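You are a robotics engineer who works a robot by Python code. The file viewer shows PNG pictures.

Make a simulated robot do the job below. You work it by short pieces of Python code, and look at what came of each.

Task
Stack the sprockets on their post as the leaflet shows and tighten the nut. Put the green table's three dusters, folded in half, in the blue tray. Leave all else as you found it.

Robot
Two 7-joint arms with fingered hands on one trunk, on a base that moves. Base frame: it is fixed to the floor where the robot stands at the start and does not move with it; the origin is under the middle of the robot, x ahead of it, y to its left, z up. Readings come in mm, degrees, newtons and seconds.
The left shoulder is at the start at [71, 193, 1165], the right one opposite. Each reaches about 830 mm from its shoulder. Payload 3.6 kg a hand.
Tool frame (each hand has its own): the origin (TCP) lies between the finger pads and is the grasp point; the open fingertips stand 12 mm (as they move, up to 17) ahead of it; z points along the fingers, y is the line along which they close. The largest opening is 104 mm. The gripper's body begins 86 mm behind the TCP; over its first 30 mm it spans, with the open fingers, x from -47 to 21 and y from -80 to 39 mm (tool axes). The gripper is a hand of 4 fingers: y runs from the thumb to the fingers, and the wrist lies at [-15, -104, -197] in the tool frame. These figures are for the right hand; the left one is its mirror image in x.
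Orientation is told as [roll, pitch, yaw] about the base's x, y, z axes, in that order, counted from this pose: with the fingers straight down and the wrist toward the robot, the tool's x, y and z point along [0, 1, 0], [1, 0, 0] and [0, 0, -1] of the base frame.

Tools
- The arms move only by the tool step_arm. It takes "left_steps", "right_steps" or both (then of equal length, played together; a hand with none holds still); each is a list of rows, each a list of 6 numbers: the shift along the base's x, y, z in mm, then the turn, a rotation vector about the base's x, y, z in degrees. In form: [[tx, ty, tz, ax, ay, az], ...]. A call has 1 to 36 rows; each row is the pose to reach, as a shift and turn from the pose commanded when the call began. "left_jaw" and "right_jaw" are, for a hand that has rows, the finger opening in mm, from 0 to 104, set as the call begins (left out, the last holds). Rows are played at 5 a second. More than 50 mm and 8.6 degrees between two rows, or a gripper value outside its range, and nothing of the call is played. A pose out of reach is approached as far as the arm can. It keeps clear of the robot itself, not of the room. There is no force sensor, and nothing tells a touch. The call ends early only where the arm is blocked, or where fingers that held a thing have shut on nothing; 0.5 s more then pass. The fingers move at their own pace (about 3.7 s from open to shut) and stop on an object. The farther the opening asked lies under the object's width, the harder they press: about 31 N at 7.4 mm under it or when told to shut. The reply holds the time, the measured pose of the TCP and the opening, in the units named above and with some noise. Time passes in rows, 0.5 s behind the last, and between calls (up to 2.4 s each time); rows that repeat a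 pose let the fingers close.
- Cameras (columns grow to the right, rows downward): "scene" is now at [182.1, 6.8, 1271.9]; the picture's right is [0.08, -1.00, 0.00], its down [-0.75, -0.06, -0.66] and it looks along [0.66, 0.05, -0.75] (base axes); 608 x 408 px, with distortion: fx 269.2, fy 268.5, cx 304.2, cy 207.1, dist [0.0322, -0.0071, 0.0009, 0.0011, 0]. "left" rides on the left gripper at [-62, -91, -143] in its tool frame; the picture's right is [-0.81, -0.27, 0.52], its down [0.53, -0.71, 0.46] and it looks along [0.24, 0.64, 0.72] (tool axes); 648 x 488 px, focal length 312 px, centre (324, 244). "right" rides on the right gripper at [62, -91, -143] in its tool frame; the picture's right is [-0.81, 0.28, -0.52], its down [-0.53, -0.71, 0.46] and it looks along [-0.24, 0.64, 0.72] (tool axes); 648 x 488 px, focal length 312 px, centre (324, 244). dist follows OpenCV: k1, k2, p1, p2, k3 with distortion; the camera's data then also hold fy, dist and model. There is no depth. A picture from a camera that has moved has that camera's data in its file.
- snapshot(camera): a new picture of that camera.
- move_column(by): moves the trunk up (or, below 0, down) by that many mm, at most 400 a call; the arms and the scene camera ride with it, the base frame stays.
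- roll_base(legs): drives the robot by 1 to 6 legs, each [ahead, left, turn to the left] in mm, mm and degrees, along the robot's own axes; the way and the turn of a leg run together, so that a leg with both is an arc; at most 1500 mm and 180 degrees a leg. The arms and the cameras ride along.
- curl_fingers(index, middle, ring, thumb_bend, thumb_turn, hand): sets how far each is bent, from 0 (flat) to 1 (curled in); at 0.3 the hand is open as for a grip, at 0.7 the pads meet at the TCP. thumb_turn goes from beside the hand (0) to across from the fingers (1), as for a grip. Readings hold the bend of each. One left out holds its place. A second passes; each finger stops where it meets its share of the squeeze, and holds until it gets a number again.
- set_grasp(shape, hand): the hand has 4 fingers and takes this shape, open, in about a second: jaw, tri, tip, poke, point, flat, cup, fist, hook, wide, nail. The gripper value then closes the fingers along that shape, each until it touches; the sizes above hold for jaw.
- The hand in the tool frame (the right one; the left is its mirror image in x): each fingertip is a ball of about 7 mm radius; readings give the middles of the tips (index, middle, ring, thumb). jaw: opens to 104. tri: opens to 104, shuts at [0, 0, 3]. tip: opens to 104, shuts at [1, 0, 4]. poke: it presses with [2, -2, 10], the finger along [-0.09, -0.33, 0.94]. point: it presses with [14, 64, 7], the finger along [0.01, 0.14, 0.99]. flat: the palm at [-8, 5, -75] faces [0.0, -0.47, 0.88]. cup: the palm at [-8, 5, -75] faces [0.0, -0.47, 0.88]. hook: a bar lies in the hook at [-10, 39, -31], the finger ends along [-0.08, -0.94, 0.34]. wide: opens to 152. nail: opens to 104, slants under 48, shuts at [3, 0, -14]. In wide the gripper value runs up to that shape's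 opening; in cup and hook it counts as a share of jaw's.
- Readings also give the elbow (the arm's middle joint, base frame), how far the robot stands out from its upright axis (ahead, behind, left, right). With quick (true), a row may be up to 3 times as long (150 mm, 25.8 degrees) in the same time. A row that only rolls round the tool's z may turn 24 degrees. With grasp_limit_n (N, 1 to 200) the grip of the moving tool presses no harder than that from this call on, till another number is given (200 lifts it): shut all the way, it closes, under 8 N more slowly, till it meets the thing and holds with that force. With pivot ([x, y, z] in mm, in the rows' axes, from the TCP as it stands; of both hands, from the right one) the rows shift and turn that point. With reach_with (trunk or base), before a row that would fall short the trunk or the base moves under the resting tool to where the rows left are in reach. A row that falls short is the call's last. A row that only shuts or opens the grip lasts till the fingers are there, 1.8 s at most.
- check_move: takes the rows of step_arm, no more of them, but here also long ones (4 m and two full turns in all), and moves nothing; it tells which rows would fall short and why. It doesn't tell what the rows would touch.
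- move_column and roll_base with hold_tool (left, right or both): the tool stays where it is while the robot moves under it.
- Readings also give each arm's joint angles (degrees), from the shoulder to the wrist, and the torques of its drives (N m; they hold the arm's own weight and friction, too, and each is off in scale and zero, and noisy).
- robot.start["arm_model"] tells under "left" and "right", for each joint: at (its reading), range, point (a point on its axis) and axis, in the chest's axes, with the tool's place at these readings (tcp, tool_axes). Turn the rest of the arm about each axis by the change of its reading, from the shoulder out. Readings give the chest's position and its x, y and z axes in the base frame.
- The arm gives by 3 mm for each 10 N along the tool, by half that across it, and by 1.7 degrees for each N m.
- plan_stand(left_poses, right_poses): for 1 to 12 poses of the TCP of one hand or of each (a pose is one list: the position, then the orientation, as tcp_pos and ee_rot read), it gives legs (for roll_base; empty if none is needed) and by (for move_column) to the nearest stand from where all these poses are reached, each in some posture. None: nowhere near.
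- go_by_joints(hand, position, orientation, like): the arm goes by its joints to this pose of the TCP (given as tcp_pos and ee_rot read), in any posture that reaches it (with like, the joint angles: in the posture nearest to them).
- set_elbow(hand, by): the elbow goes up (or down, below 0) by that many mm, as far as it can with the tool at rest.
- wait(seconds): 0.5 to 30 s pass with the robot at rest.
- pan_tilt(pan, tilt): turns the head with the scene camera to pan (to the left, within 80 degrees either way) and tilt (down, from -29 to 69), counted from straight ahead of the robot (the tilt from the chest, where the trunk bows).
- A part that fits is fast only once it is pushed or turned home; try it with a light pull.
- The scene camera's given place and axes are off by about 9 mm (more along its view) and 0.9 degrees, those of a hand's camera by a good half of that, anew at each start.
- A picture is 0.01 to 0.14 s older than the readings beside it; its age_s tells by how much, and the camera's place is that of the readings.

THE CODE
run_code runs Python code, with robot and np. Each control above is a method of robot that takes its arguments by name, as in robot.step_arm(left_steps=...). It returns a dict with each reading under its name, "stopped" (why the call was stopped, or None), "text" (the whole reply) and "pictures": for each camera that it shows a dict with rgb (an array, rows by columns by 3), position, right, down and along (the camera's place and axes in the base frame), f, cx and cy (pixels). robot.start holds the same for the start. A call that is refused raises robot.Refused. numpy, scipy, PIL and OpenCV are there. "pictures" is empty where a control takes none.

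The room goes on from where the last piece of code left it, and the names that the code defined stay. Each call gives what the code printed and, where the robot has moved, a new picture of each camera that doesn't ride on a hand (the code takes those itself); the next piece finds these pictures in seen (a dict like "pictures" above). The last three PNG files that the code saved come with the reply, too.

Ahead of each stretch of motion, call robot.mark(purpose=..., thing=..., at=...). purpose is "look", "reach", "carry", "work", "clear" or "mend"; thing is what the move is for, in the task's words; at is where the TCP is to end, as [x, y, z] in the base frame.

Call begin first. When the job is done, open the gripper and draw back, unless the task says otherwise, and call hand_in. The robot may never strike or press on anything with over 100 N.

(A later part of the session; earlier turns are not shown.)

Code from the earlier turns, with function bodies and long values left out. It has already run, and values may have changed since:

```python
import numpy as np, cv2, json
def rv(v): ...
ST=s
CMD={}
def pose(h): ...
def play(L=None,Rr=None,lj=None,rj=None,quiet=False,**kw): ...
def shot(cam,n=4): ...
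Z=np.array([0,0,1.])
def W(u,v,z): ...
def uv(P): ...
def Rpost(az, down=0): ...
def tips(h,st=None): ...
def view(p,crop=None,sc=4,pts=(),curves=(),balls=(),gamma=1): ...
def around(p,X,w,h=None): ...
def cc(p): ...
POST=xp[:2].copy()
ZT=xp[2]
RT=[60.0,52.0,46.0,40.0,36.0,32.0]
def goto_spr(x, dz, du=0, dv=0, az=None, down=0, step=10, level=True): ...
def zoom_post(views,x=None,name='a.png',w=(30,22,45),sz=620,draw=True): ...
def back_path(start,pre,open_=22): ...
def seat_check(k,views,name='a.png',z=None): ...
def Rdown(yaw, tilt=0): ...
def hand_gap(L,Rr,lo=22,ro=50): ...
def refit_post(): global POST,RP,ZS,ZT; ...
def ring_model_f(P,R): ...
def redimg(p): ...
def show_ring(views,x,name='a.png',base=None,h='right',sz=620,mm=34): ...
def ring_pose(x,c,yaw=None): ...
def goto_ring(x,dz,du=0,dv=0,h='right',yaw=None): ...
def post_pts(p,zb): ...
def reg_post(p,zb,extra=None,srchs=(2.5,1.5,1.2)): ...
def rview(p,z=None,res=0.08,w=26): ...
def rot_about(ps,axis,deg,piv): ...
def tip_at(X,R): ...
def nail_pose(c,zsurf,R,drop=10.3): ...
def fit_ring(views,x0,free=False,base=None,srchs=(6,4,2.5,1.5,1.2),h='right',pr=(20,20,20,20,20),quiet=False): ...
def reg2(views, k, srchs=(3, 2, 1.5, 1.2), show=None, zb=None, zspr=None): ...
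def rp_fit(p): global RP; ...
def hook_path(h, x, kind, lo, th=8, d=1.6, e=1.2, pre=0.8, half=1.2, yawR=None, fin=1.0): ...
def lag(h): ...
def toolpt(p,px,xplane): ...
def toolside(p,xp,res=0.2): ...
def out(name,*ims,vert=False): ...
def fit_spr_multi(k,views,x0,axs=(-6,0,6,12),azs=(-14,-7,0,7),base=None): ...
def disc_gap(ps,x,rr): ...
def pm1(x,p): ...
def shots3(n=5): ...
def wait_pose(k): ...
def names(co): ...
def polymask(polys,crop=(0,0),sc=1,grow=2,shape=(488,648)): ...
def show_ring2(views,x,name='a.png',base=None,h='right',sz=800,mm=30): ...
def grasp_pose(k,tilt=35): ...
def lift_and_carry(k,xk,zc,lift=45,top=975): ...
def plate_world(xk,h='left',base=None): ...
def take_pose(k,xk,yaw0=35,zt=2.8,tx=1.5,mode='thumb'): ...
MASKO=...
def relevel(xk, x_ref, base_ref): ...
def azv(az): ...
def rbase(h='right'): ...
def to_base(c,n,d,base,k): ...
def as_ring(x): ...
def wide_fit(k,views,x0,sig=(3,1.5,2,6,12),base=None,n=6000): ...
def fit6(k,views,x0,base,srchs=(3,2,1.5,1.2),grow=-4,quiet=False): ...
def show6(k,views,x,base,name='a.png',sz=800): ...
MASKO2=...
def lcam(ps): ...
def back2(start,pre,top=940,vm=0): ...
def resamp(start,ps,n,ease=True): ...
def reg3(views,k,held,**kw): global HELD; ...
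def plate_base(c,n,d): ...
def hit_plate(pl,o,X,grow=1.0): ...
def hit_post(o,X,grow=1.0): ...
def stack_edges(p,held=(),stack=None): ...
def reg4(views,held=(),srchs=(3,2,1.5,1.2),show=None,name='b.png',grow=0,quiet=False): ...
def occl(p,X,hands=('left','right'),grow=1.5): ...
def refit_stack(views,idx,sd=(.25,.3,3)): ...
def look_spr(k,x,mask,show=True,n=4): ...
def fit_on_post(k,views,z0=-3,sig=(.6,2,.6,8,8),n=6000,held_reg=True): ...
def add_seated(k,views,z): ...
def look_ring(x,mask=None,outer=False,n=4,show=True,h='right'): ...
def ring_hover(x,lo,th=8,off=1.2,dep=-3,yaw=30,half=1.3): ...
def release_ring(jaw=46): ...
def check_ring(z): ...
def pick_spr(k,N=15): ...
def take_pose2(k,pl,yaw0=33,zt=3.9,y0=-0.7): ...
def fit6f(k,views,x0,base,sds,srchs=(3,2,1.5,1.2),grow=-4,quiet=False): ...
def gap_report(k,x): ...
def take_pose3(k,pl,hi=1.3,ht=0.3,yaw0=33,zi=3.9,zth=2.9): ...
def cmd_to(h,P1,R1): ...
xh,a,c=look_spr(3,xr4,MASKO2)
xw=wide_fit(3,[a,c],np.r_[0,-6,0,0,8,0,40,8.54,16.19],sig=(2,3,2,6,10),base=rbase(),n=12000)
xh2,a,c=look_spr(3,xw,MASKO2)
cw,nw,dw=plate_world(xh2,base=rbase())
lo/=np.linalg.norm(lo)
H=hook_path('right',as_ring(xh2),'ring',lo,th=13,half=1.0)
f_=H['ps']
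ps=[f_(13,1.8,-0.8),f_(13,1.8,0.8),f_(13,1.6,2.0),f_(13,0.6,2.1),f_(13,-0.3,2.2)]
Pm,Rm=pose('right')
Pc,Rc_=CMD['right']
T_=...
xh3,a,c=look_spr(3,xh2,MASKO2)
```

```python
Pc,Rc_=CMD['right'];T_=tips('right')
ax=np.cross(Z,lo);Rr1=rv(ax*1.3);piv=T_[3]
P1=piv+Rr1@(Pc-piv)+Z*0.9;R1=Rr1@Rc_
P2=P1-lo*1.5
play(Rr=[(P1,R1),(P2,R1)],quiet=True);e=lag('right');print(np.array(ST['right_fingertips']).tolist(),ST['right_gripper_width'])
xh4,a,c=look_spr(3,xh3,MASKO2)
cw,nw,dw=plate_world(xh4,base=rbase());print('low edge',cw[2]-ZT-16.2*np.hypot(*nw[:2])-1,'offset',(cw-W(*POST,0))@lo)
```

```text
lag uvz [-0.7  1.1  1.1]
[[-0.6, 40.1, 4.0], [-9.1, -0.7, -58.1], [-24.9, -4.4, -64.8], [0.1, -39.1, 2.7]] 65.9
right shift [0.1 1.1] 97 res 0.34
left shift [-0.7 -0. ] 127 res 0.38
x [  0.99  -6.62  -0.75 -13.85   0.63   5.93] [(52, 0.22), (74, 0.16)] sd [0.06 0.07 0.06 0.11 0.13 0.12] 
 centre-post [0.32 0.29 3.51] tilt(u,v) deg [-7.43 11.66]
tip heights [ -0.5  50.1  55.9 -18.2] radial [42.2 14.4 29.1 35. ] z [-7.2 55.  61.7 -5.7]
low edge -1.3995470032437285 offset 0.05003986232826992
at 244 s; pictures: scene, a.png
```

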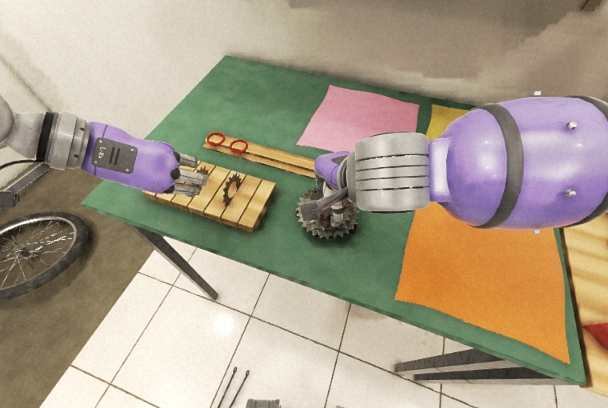

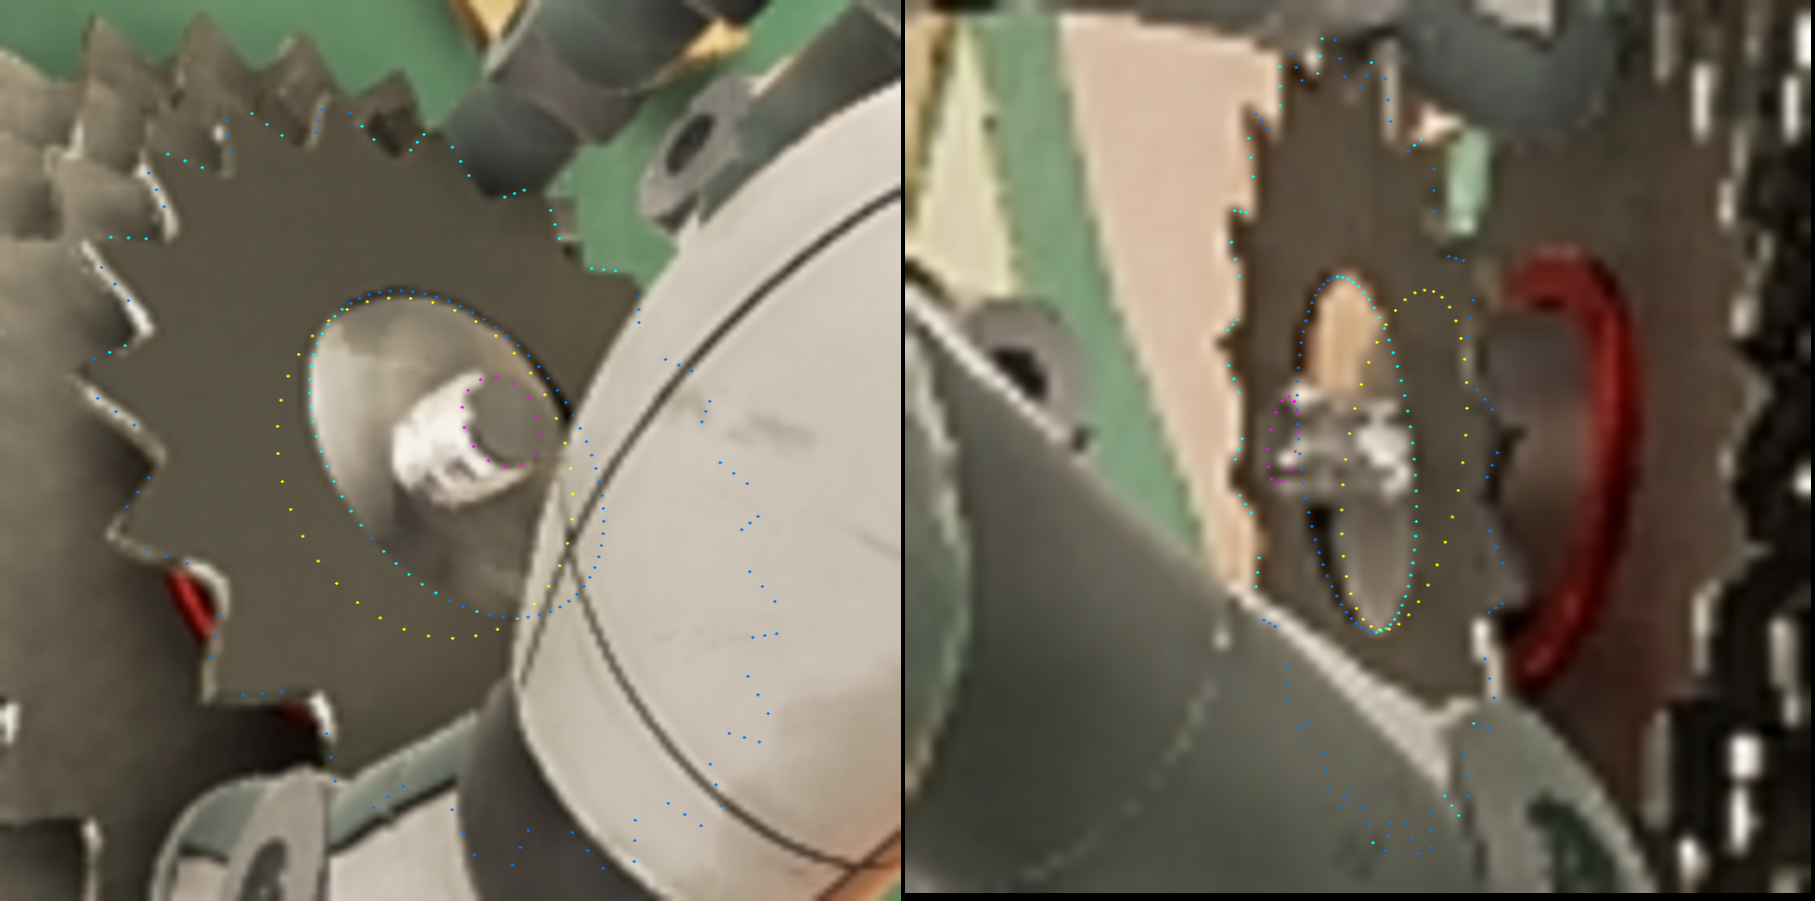

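```python
Pc,Rc_=CMD['right']
P1=Pc-lo*3.2+Z*1.0
play(Rr=[(P1,Rc_)],rj=69.5,quiet=True);e=lag('right');print(np.array(ST['right_fingertips']).tolist(),ST['right_gripper_width'])
a=shot('right',3);c=shot('left',4);a['mask']=MASKO2
out('b.png',view(cc(a),(150,150,550,488),2.4),view(cc(c),around(cc(c),W(*POST,ZT),60),6.7))
bs=(W(*POST,ZT),Rpost(-35))
xw=wide_fit(3,[a,c],np.r_[0,0,0,-6,0,0,40,8.54,16.19],sig=(.6,4,.8,8,4),base=bs,n=6000)
reg4([a,c],[(3,)+plate_world(xw,base=bs)]);xp=fit6(3,[a,c],xw,bs,srchs=(2,1.5,1.2));show6(3,[a,c],xp,bs,sz=900)
cw,nw,dw=plate_world(xp,base=bs);T_=tips('right');print('tip heights',((T_-cw)@nw).round(1),'radial',np.linalg.norm(np.cross(T_-cw,nw),axis=1).round(1),'z',(T_[:,2]-ZT).round(1))
```

```text
lag uvz [-0.3  0.5 -0. ]
[[0.3, 45.2, 3.3], [-9.1, -0.7, -58.1], [-24.9, -4.4, -64.8], [0.2, -40.2, 3.2]] 69.0
-21.3 [ -0.3  -3.8  -1.5 -11.9   0.4   6.8]
-21.3 [ -0.2  -3.8  -1.6 -11.8   0.5   6.9]
-21.3 [ -0.2  -3.8  -1.5 -11.9   0.4   6.8]
right shift [-0.4  1.1] 79 res 0.28
left shift [-0.5 -0.2] 134 res 0.33
x [  0.42  -3.04  -0.14 -11.92   0.95   7.29] [(53, 0.12), (79, 0.19)] sd [0.05 0.06 0.05 0.11 0.12 0.09] 
 centre-post [0.42 0.12 3.04] tilt(u,v) deg [-6.01 10.23]
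tip heights [ -0.8  50.2  56.3 -18.1] radial [43.3 15.9 29.8 40.4] z [-6.7 54.9 61.7 -6.3]
at 245 s; pictures: scene, b.png, a.png
```

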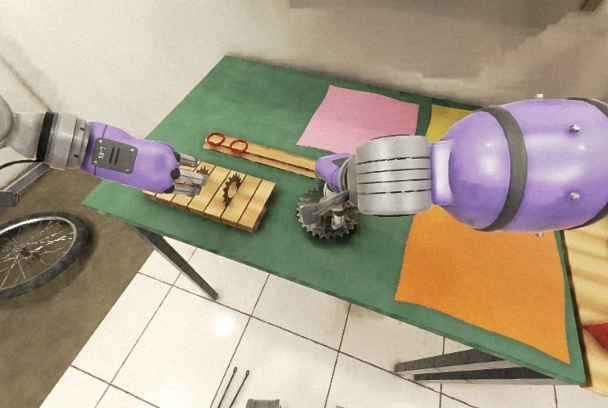

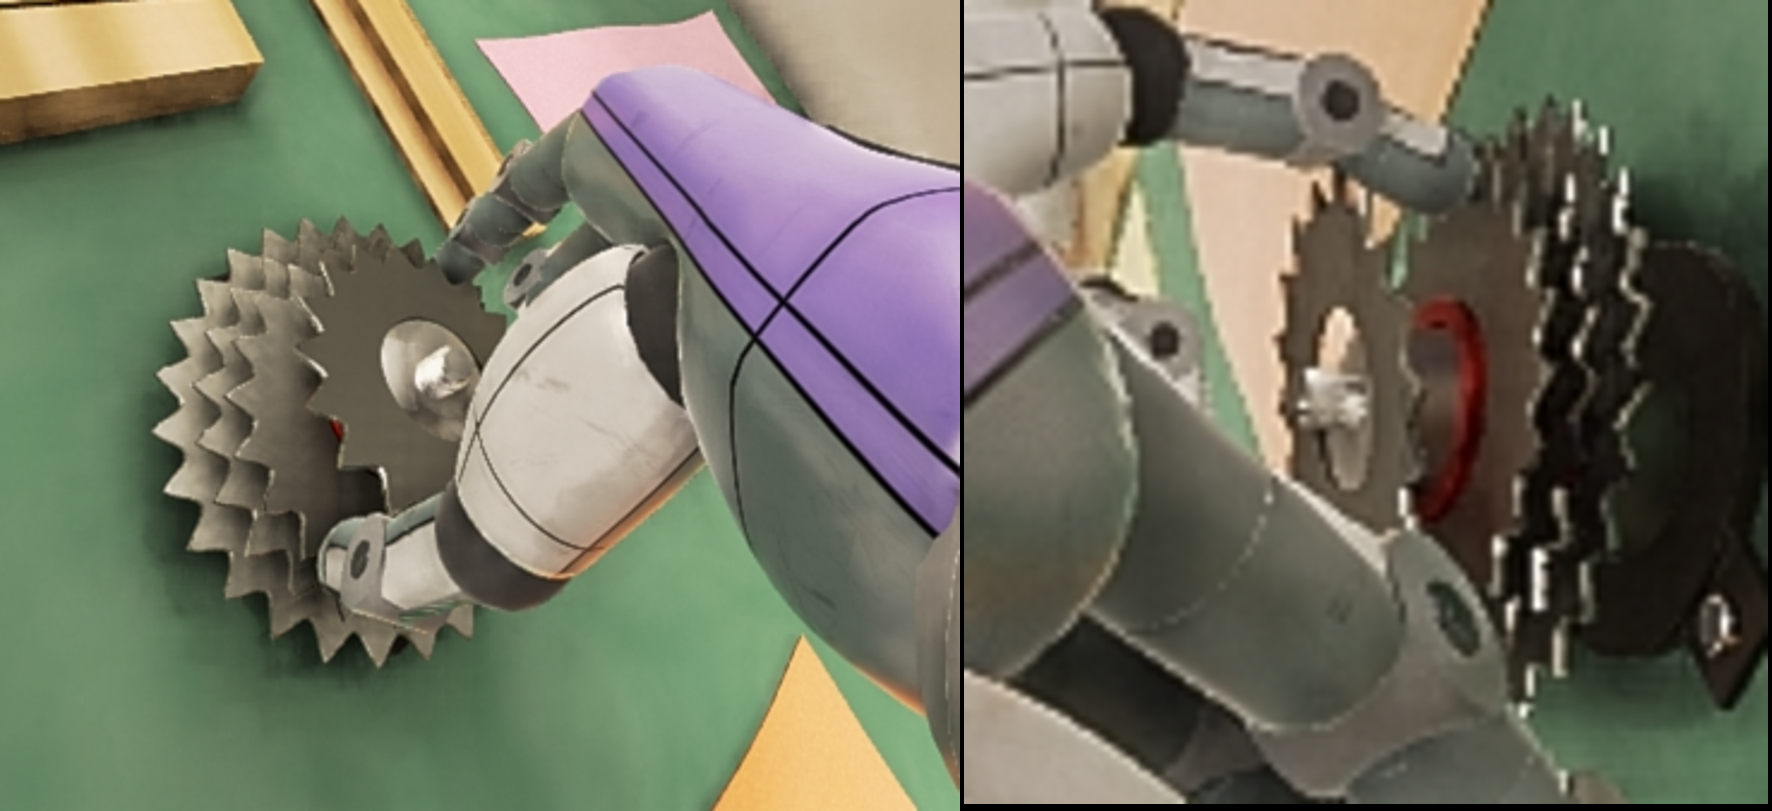

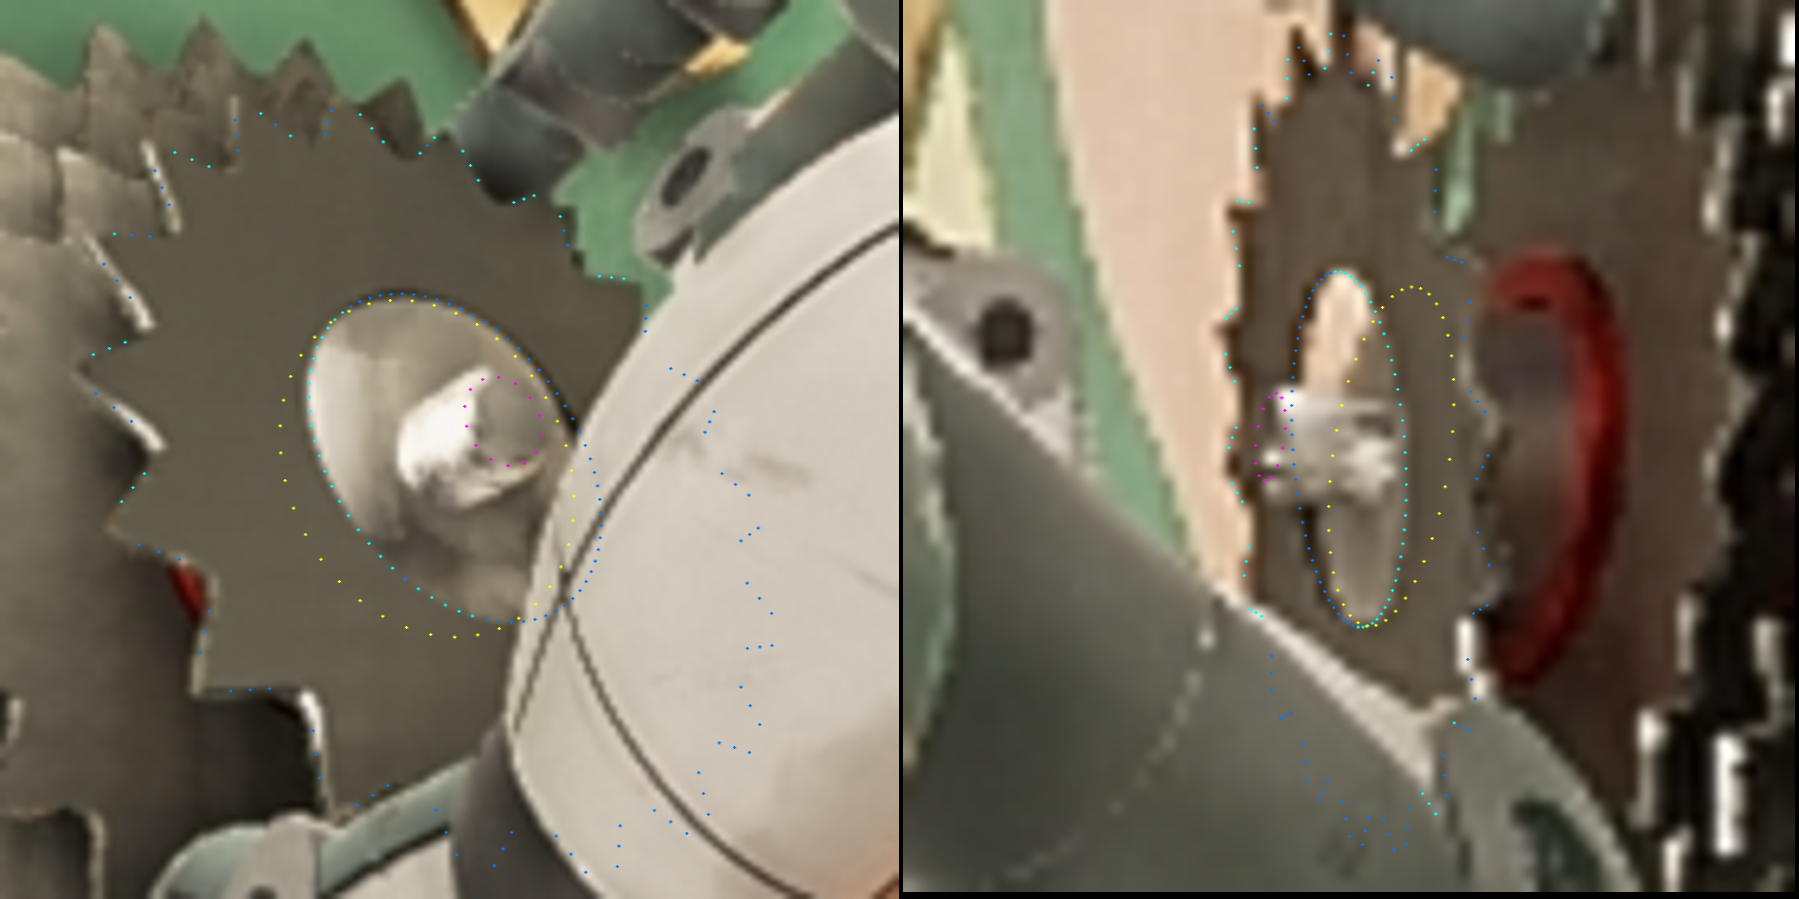

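```python
Pc,Rc_=CMD['right']
ps=[(Pc-lo*2.2+Z*0.8,Rc_),(Pc-lo*2.6+Z*2.4,Rc_),(Pc-lo*2.6+Z*4.0,Rc_),(Pc-lo*2.6+Z*5.4,Rc_)]
robot.mark(purpose='work',thing='sprocket 4',at=ps[-1][0].round(1).tolist())
play(Rr=ps,rj=73,quiet=True);e=lag('right');print(np.array(ST['right_fingertips']).tolist(),ST['right_gripper_width'])
def look_post(k,mask=MASKO2,z0=0,t0=0,az=-35,sig=(.6,4,.8,7,5),n=6000):
    a=shot('right',3);c=shot('left',4);a['mask']=mask
    out('b.png',view(cc(a),(150,150,550,488),2.4),view(cc(c),around(cc(c),W(*POST,ZT),60),6.7))
    bs=(W(*POST,ZT+z0),Rpost(az))
    xw=wide_fit(k,[a,c],np.r_[0,0,0,t0,0,0,RT[k],8.54,16.19],sig=sig,base=bs,n=n)
    reg4([a,c],[(k,)+plate_world(xw,base=bs)]);xp=fit6(k,[a,c],xw,bs,srchs=(2,1.5,1.2));show6(k,[a,c],xp,bs,sz=900)
    cw,nw,dw=plate_world(xp,base=bs);T_=tips('right');print('tip heights',((T_-cw)@nw).round(1),'radial',np.linalg.norm(np.cross(T_-cw,nw),axis=1).round(1),'z',(T_[:,2]-ZT).round(1))
    return (cw,nw,dw),a,c
pl,a,c=look_post(3,z0=-2)
```

```text
lag uvz [-0.8  1.8 -0.3]
[[0.6, 46.1, 3.9], [-9.1, -0.7, -58.1], [-24.9, -4.4, -64.8], [-0.6, -42.4, 2.4]] 72.2
-21.97 [ 0.8 -2.1 -0.7 -2.4  2.6  7.4]
-21.97 [ 0.8 -2.1 -0.7 -2.4  2.6  7.4]
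-21.97 [ 0.8 -2.1 -0.7 -2.4  2.6  7.4]
right shift [-0.   0.8] 81 res 0.29
left shift [-0.6 -0.4] 116 res 0.37
x [ 0.38 -2.73 -0.4  -2.21  2.55  7.12] [(62, 0.28), (75, 0.15)] sd [0.05 0.06 0.05 0.13 0.13 0.12] 
 centre-post [ 0.54 -0.11  0.73] tilt(u,v) deg [0.82 3.27]
tip heights [-1.2 59.4 66.7 -3. ] radial [42.1  9.1 23.9 46.4] z [-2.  60.  66.8 -0.5]
at 246 s; pictures: scene, b.png, a.png
```

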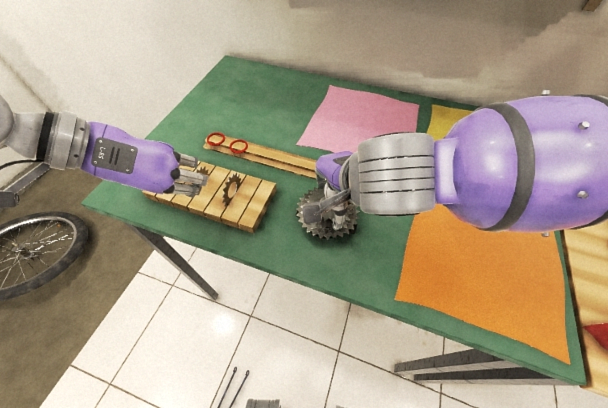

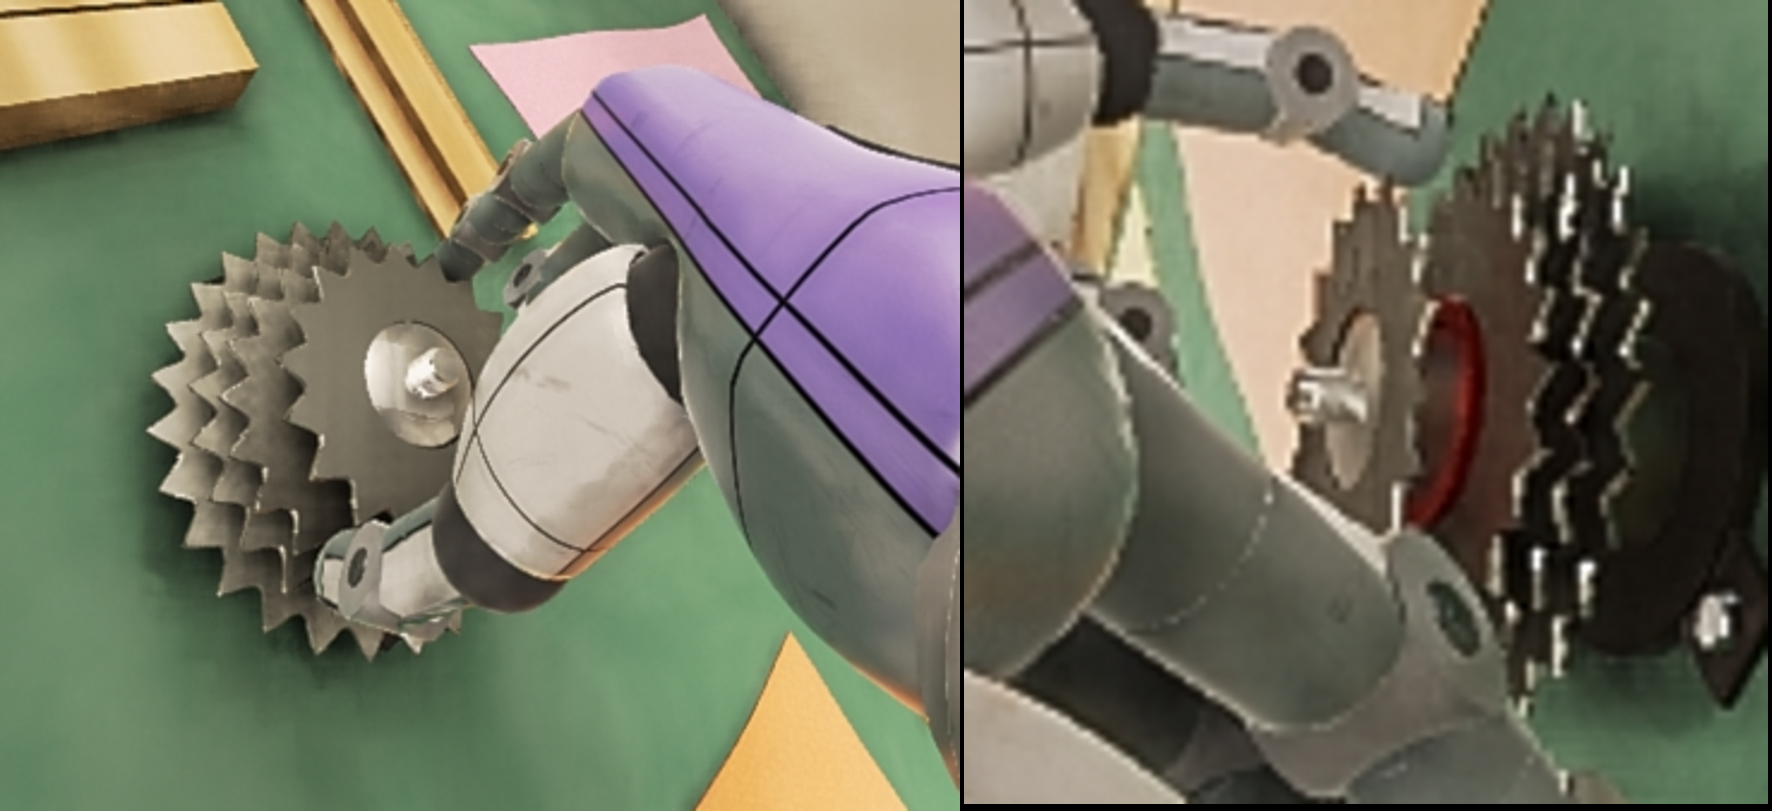

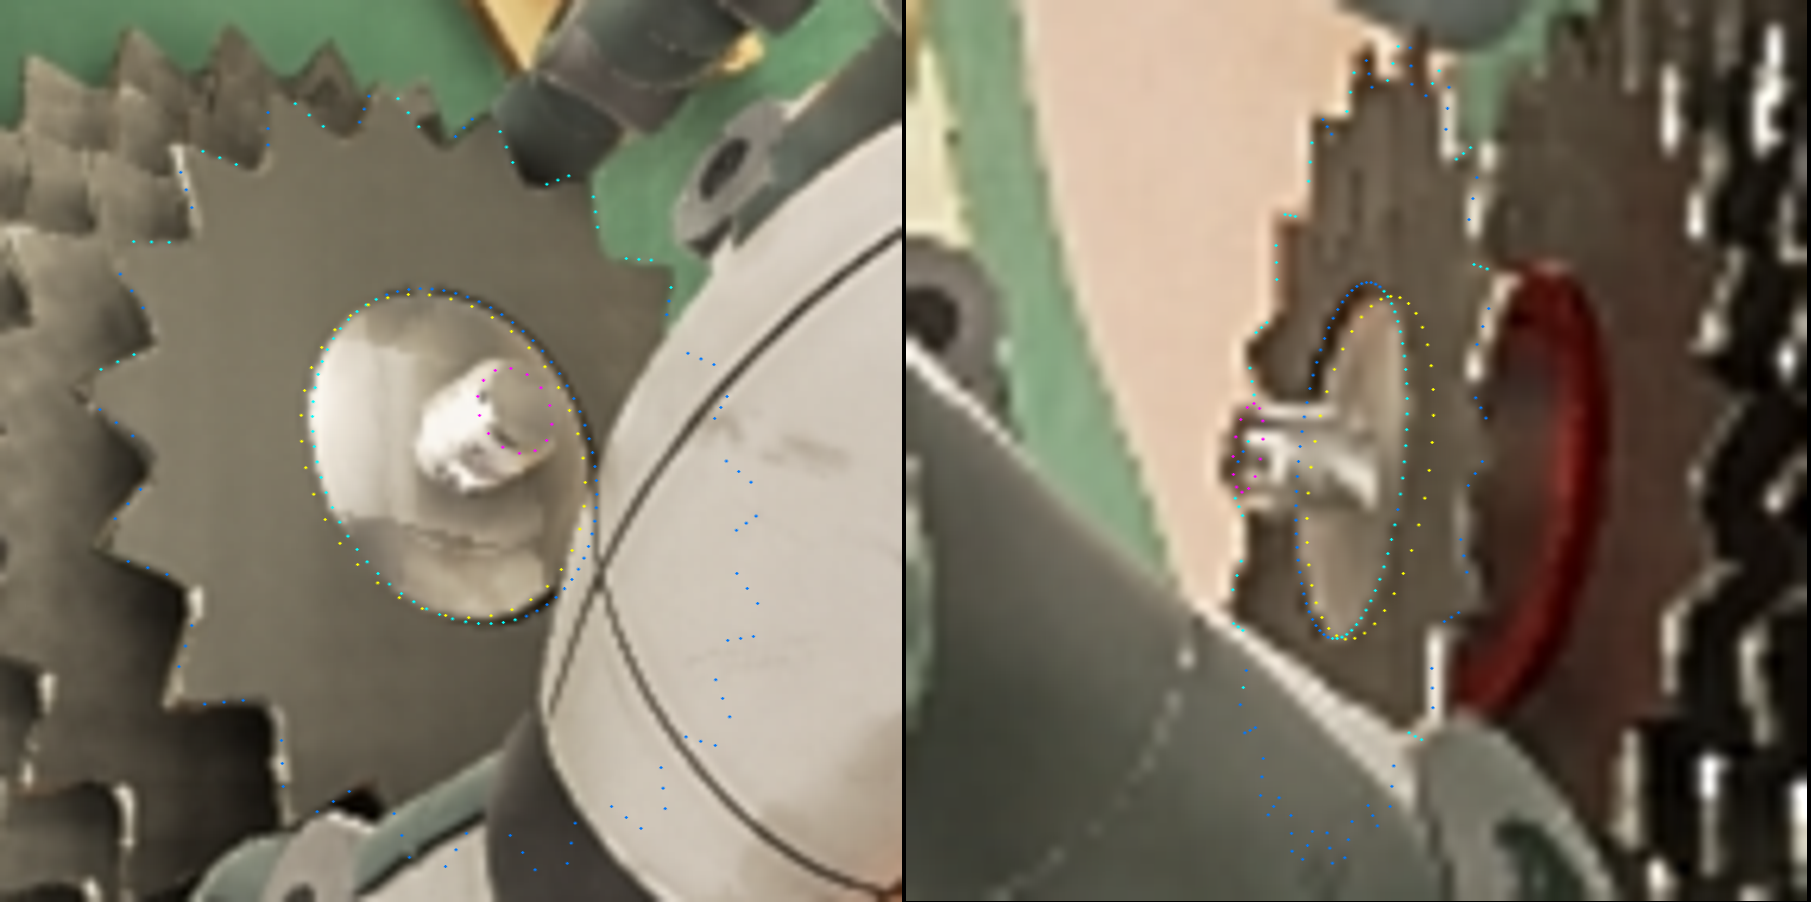

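```python
Pc,Rc_=CMD['right']
ps=[(Pc+Z*1.2,Rc_),(Pc+Z*2.4+lo*0.3,Rc_)]
play(Rr=ps,quiet=True);e=lag('right');print(np.array(ST['right_fingertips']).tolist(),ST['right_gripper_width'])
pl,a,c=look_post(3,z0=-2,sig=(.6,3,.6,5,4),n=4000)
```

```text
lag uvz [-1.2  2.1 -0.2]
[[0.8, 43.1, 3.7], [-9.1, -0.7, -58.1], [-24.9, -4.4, -64.8], [-0.6, -42.4, 2.4]] 72.5
-21.12 [-0.2 -1.  -2.  12.8  7.4  7.4]
-21.12 [-0.  -1.  -2.  12.7  7.4  7.3]
-20.65 [ 0.1  3.1 -2.  -0.3  5.1  9.1]
right shift [-0.2  1.3] 99 res 0.30
left shift [-0.6 -0.2] 148 res 0.33
x [-0.43 -1.24 -1.5  11.75  8.83  7.51] [(61, 0.16), (62, 0.39)] sd [0.06 0.08 0.06 0.16 0.16 0.1 ] 
 centre-post [ 0.51 -1.47 -0.76] tilt(u,v) deg [13.82 -4.51]
tip heights [-7.  63.1 72.8 11.7] radial [40.4 10.2 16.  43. ] z [ 0.7 62.5 69.2  2. ]
at 247 s; pictures: scene, b.png, a.png
```

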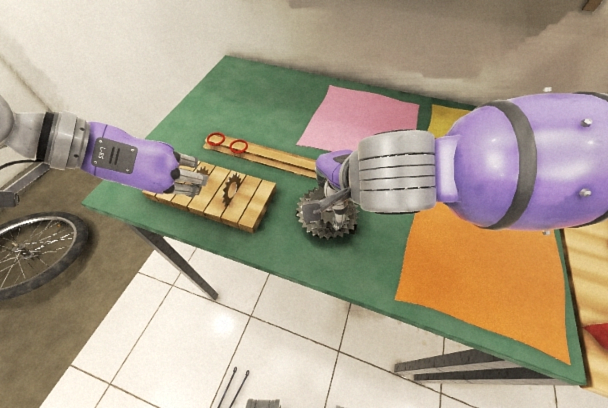

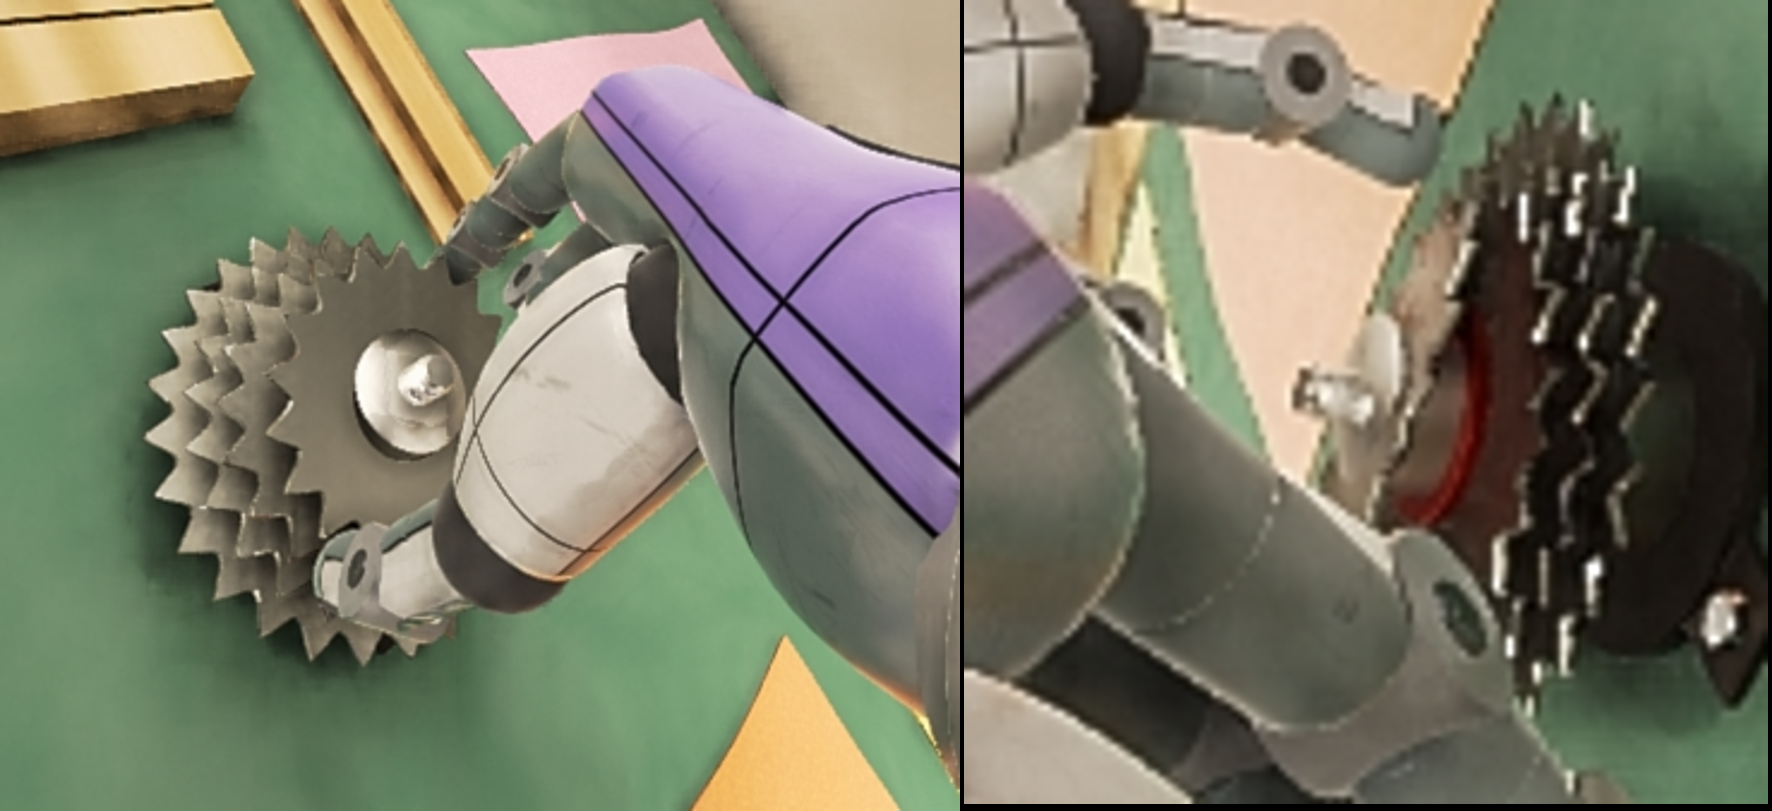

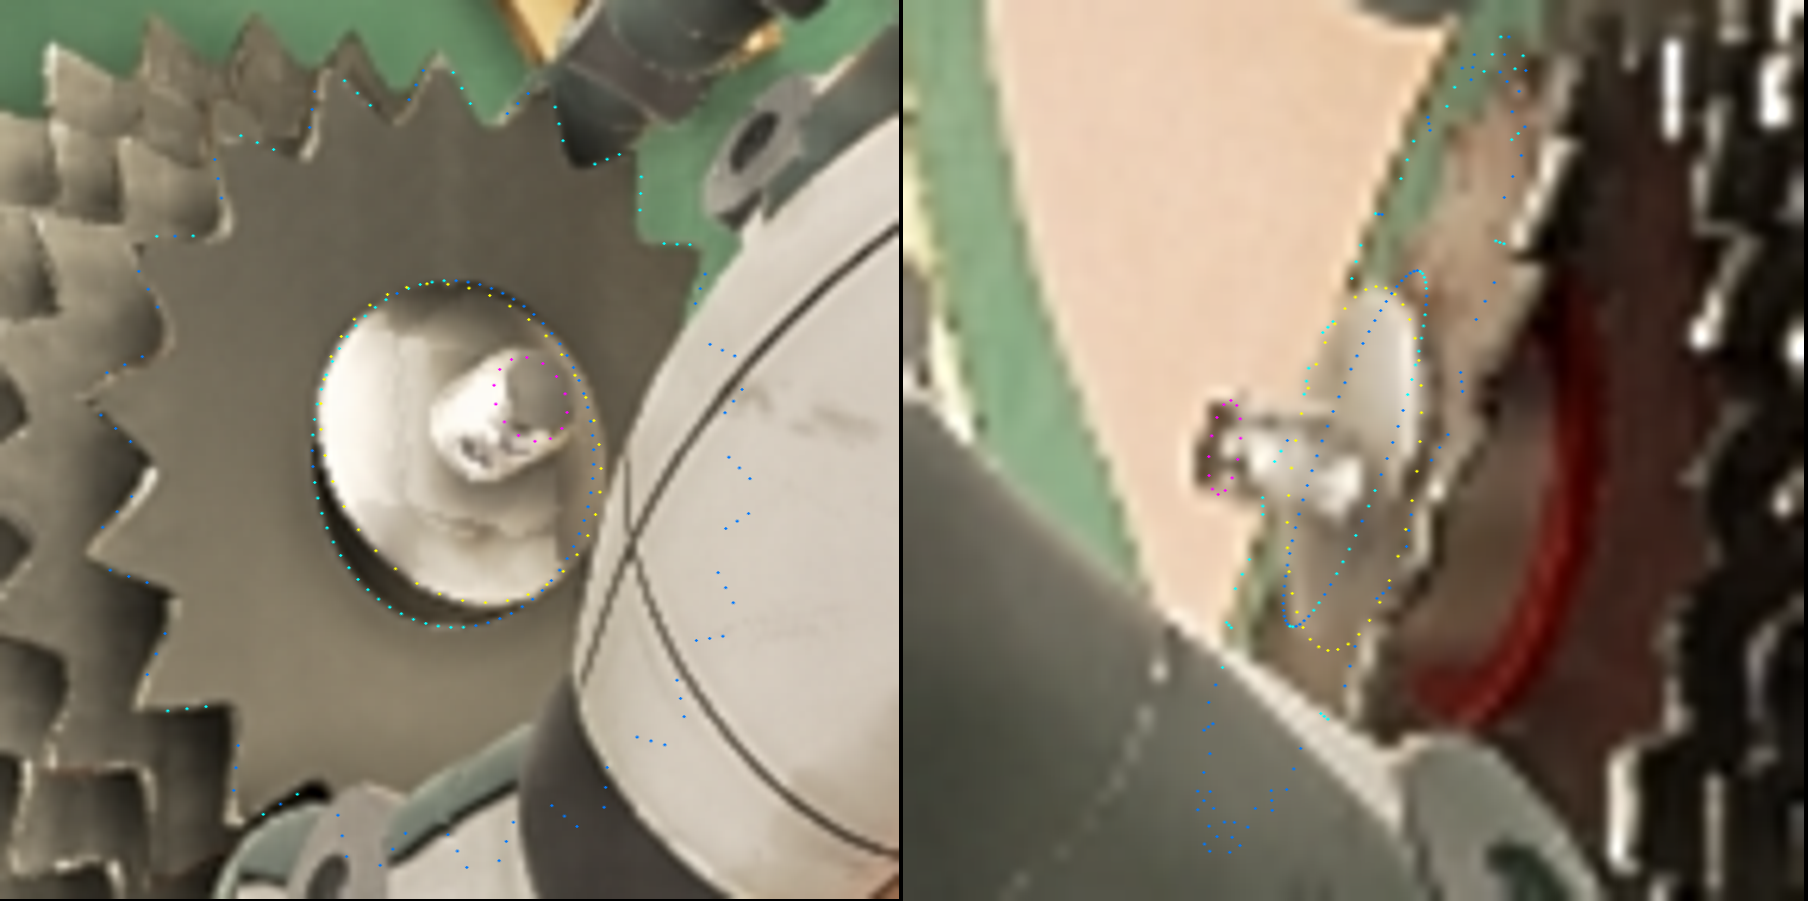

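```python
Pc,Rc_=CMD['right']
ps=[(Pc-Z*2.5+lo*1,Rc_),(Pc-Z*3.5+lo*3,Rc_)]
robot.mark(purpose='clear',thing='sprocket 4',at=ps[-1][0].round(1).tolist())
play(Rr=ps,rj=88,quiet=True);e=lag('right');print(np.array(ST['right_fingertips']).tolist(),ST['right_gripper_width'])
a=shot('right',3);c=shot('left',4);a['mask']=MASKO2
out('b.png',view(cc(a),(150,150,550,488),2.4),view(cc(c),around(cc(c),W(*POST,ZT),60),6.7))
```

```text
lag uvz [ 0.4  0.1 -0.1]
[[0.0, 48.7, 5.3], [-8.8, -4.1, -48.7], [-25.0, -6.6, -55.9], [-0.6, -52.1, 2.8]] 89.7
at 248 s; pictures: scene, b.png
```

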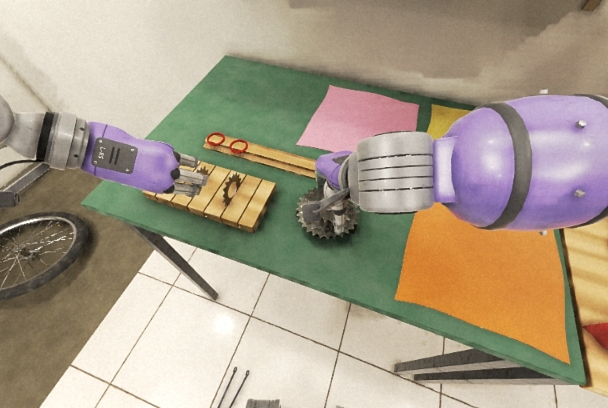

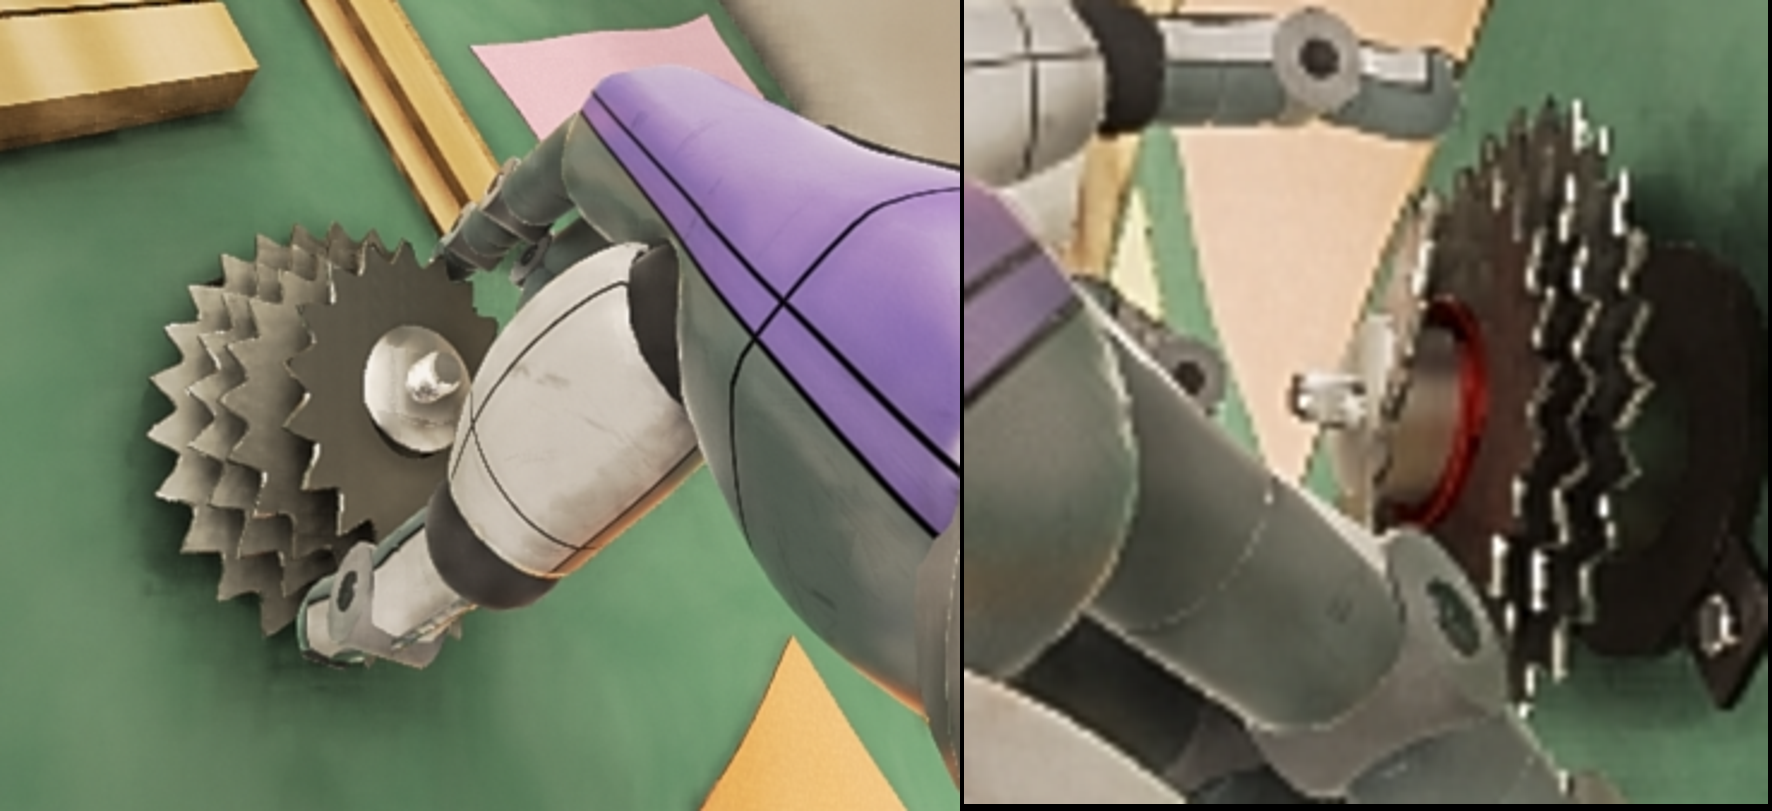

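```python
a=shot('right',4);c=shot('left',5);a['mask']=MASKO;b=shot('scene',4)
bs=(W(*POST,ZT-3),Rpost(90))
xw=wide_fit(3,[a],np.r_[0,0,0,-14,0,0,40,8.54,16.19],sig=(.7,1.5,.7,3,6),base=bs,n=5000)
reg4([a,c,b],[(3,)+plate_world(xw,base=bs)]);xp=fit6(3,[a,c,b],xw,bs,srchs=(2,1.5,1.2));show6(3,[a,c],xp,bs,sz=900)
xa=fit6(3,[a],xp,bs,srchs=(2,1.5,1.2))
cw,nw,dw=plate_world(xp,base=bs);T_=tips('right');print('tip heights',((T_-cw)@nw).round(1),'radial',np.linalg.norm(np.cross(T_-cw,nw),axis=1).round(1),'z',(T_[:,2]-ZT).round(1))
zoom_post([a,c,b],w=(45,24,30),sz=650,draw=False,name='b.png')
```

```text
-10.1 [  0.4   0.6   0.4 -15.8  -3.3   1.5]
-10.1 [  0.4   0.6   0.4 -15.8  -3.3   1.5]
-10.1 [  0.4   0.6   0.4 -15.8  -3.3   1.5]
right shift [-0.1  1.4] 104 res 0.33
left shift [-0.4 -0.1] 160 res 0.31
scene shift [-0.2  0.3] 106 res 0.27
x [  0.39  -0.11   0.28 -15.22  -5.07   2.17] [(63, 0.17), (66, 0.49), (52, 0.4)] sd [0.07 0.07 0.03 0.15 0.14 0.1 ] 
 centre-post [ 0.28 -0.39 -2.89] tilt(u,v) deg [15.02  5.  ]
x [  0.63  -0.55   0.33 -14.64  -4.95   2.29] [(64, 0.15)] sd [0.19 0.28 0.04 0.32 0.2  0.12] 
 centre-post [ 0.33 -0.63 -2.45] tilt(u,v) deg [14.46  4.89]
tip heights [-5.1 53.3 64.8  5.5] radial [45.7  6.4  8.8 54.5] z [-4.4 49.7 57.  -1.7]
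at 248 s; pictures: a.png, b.png
```

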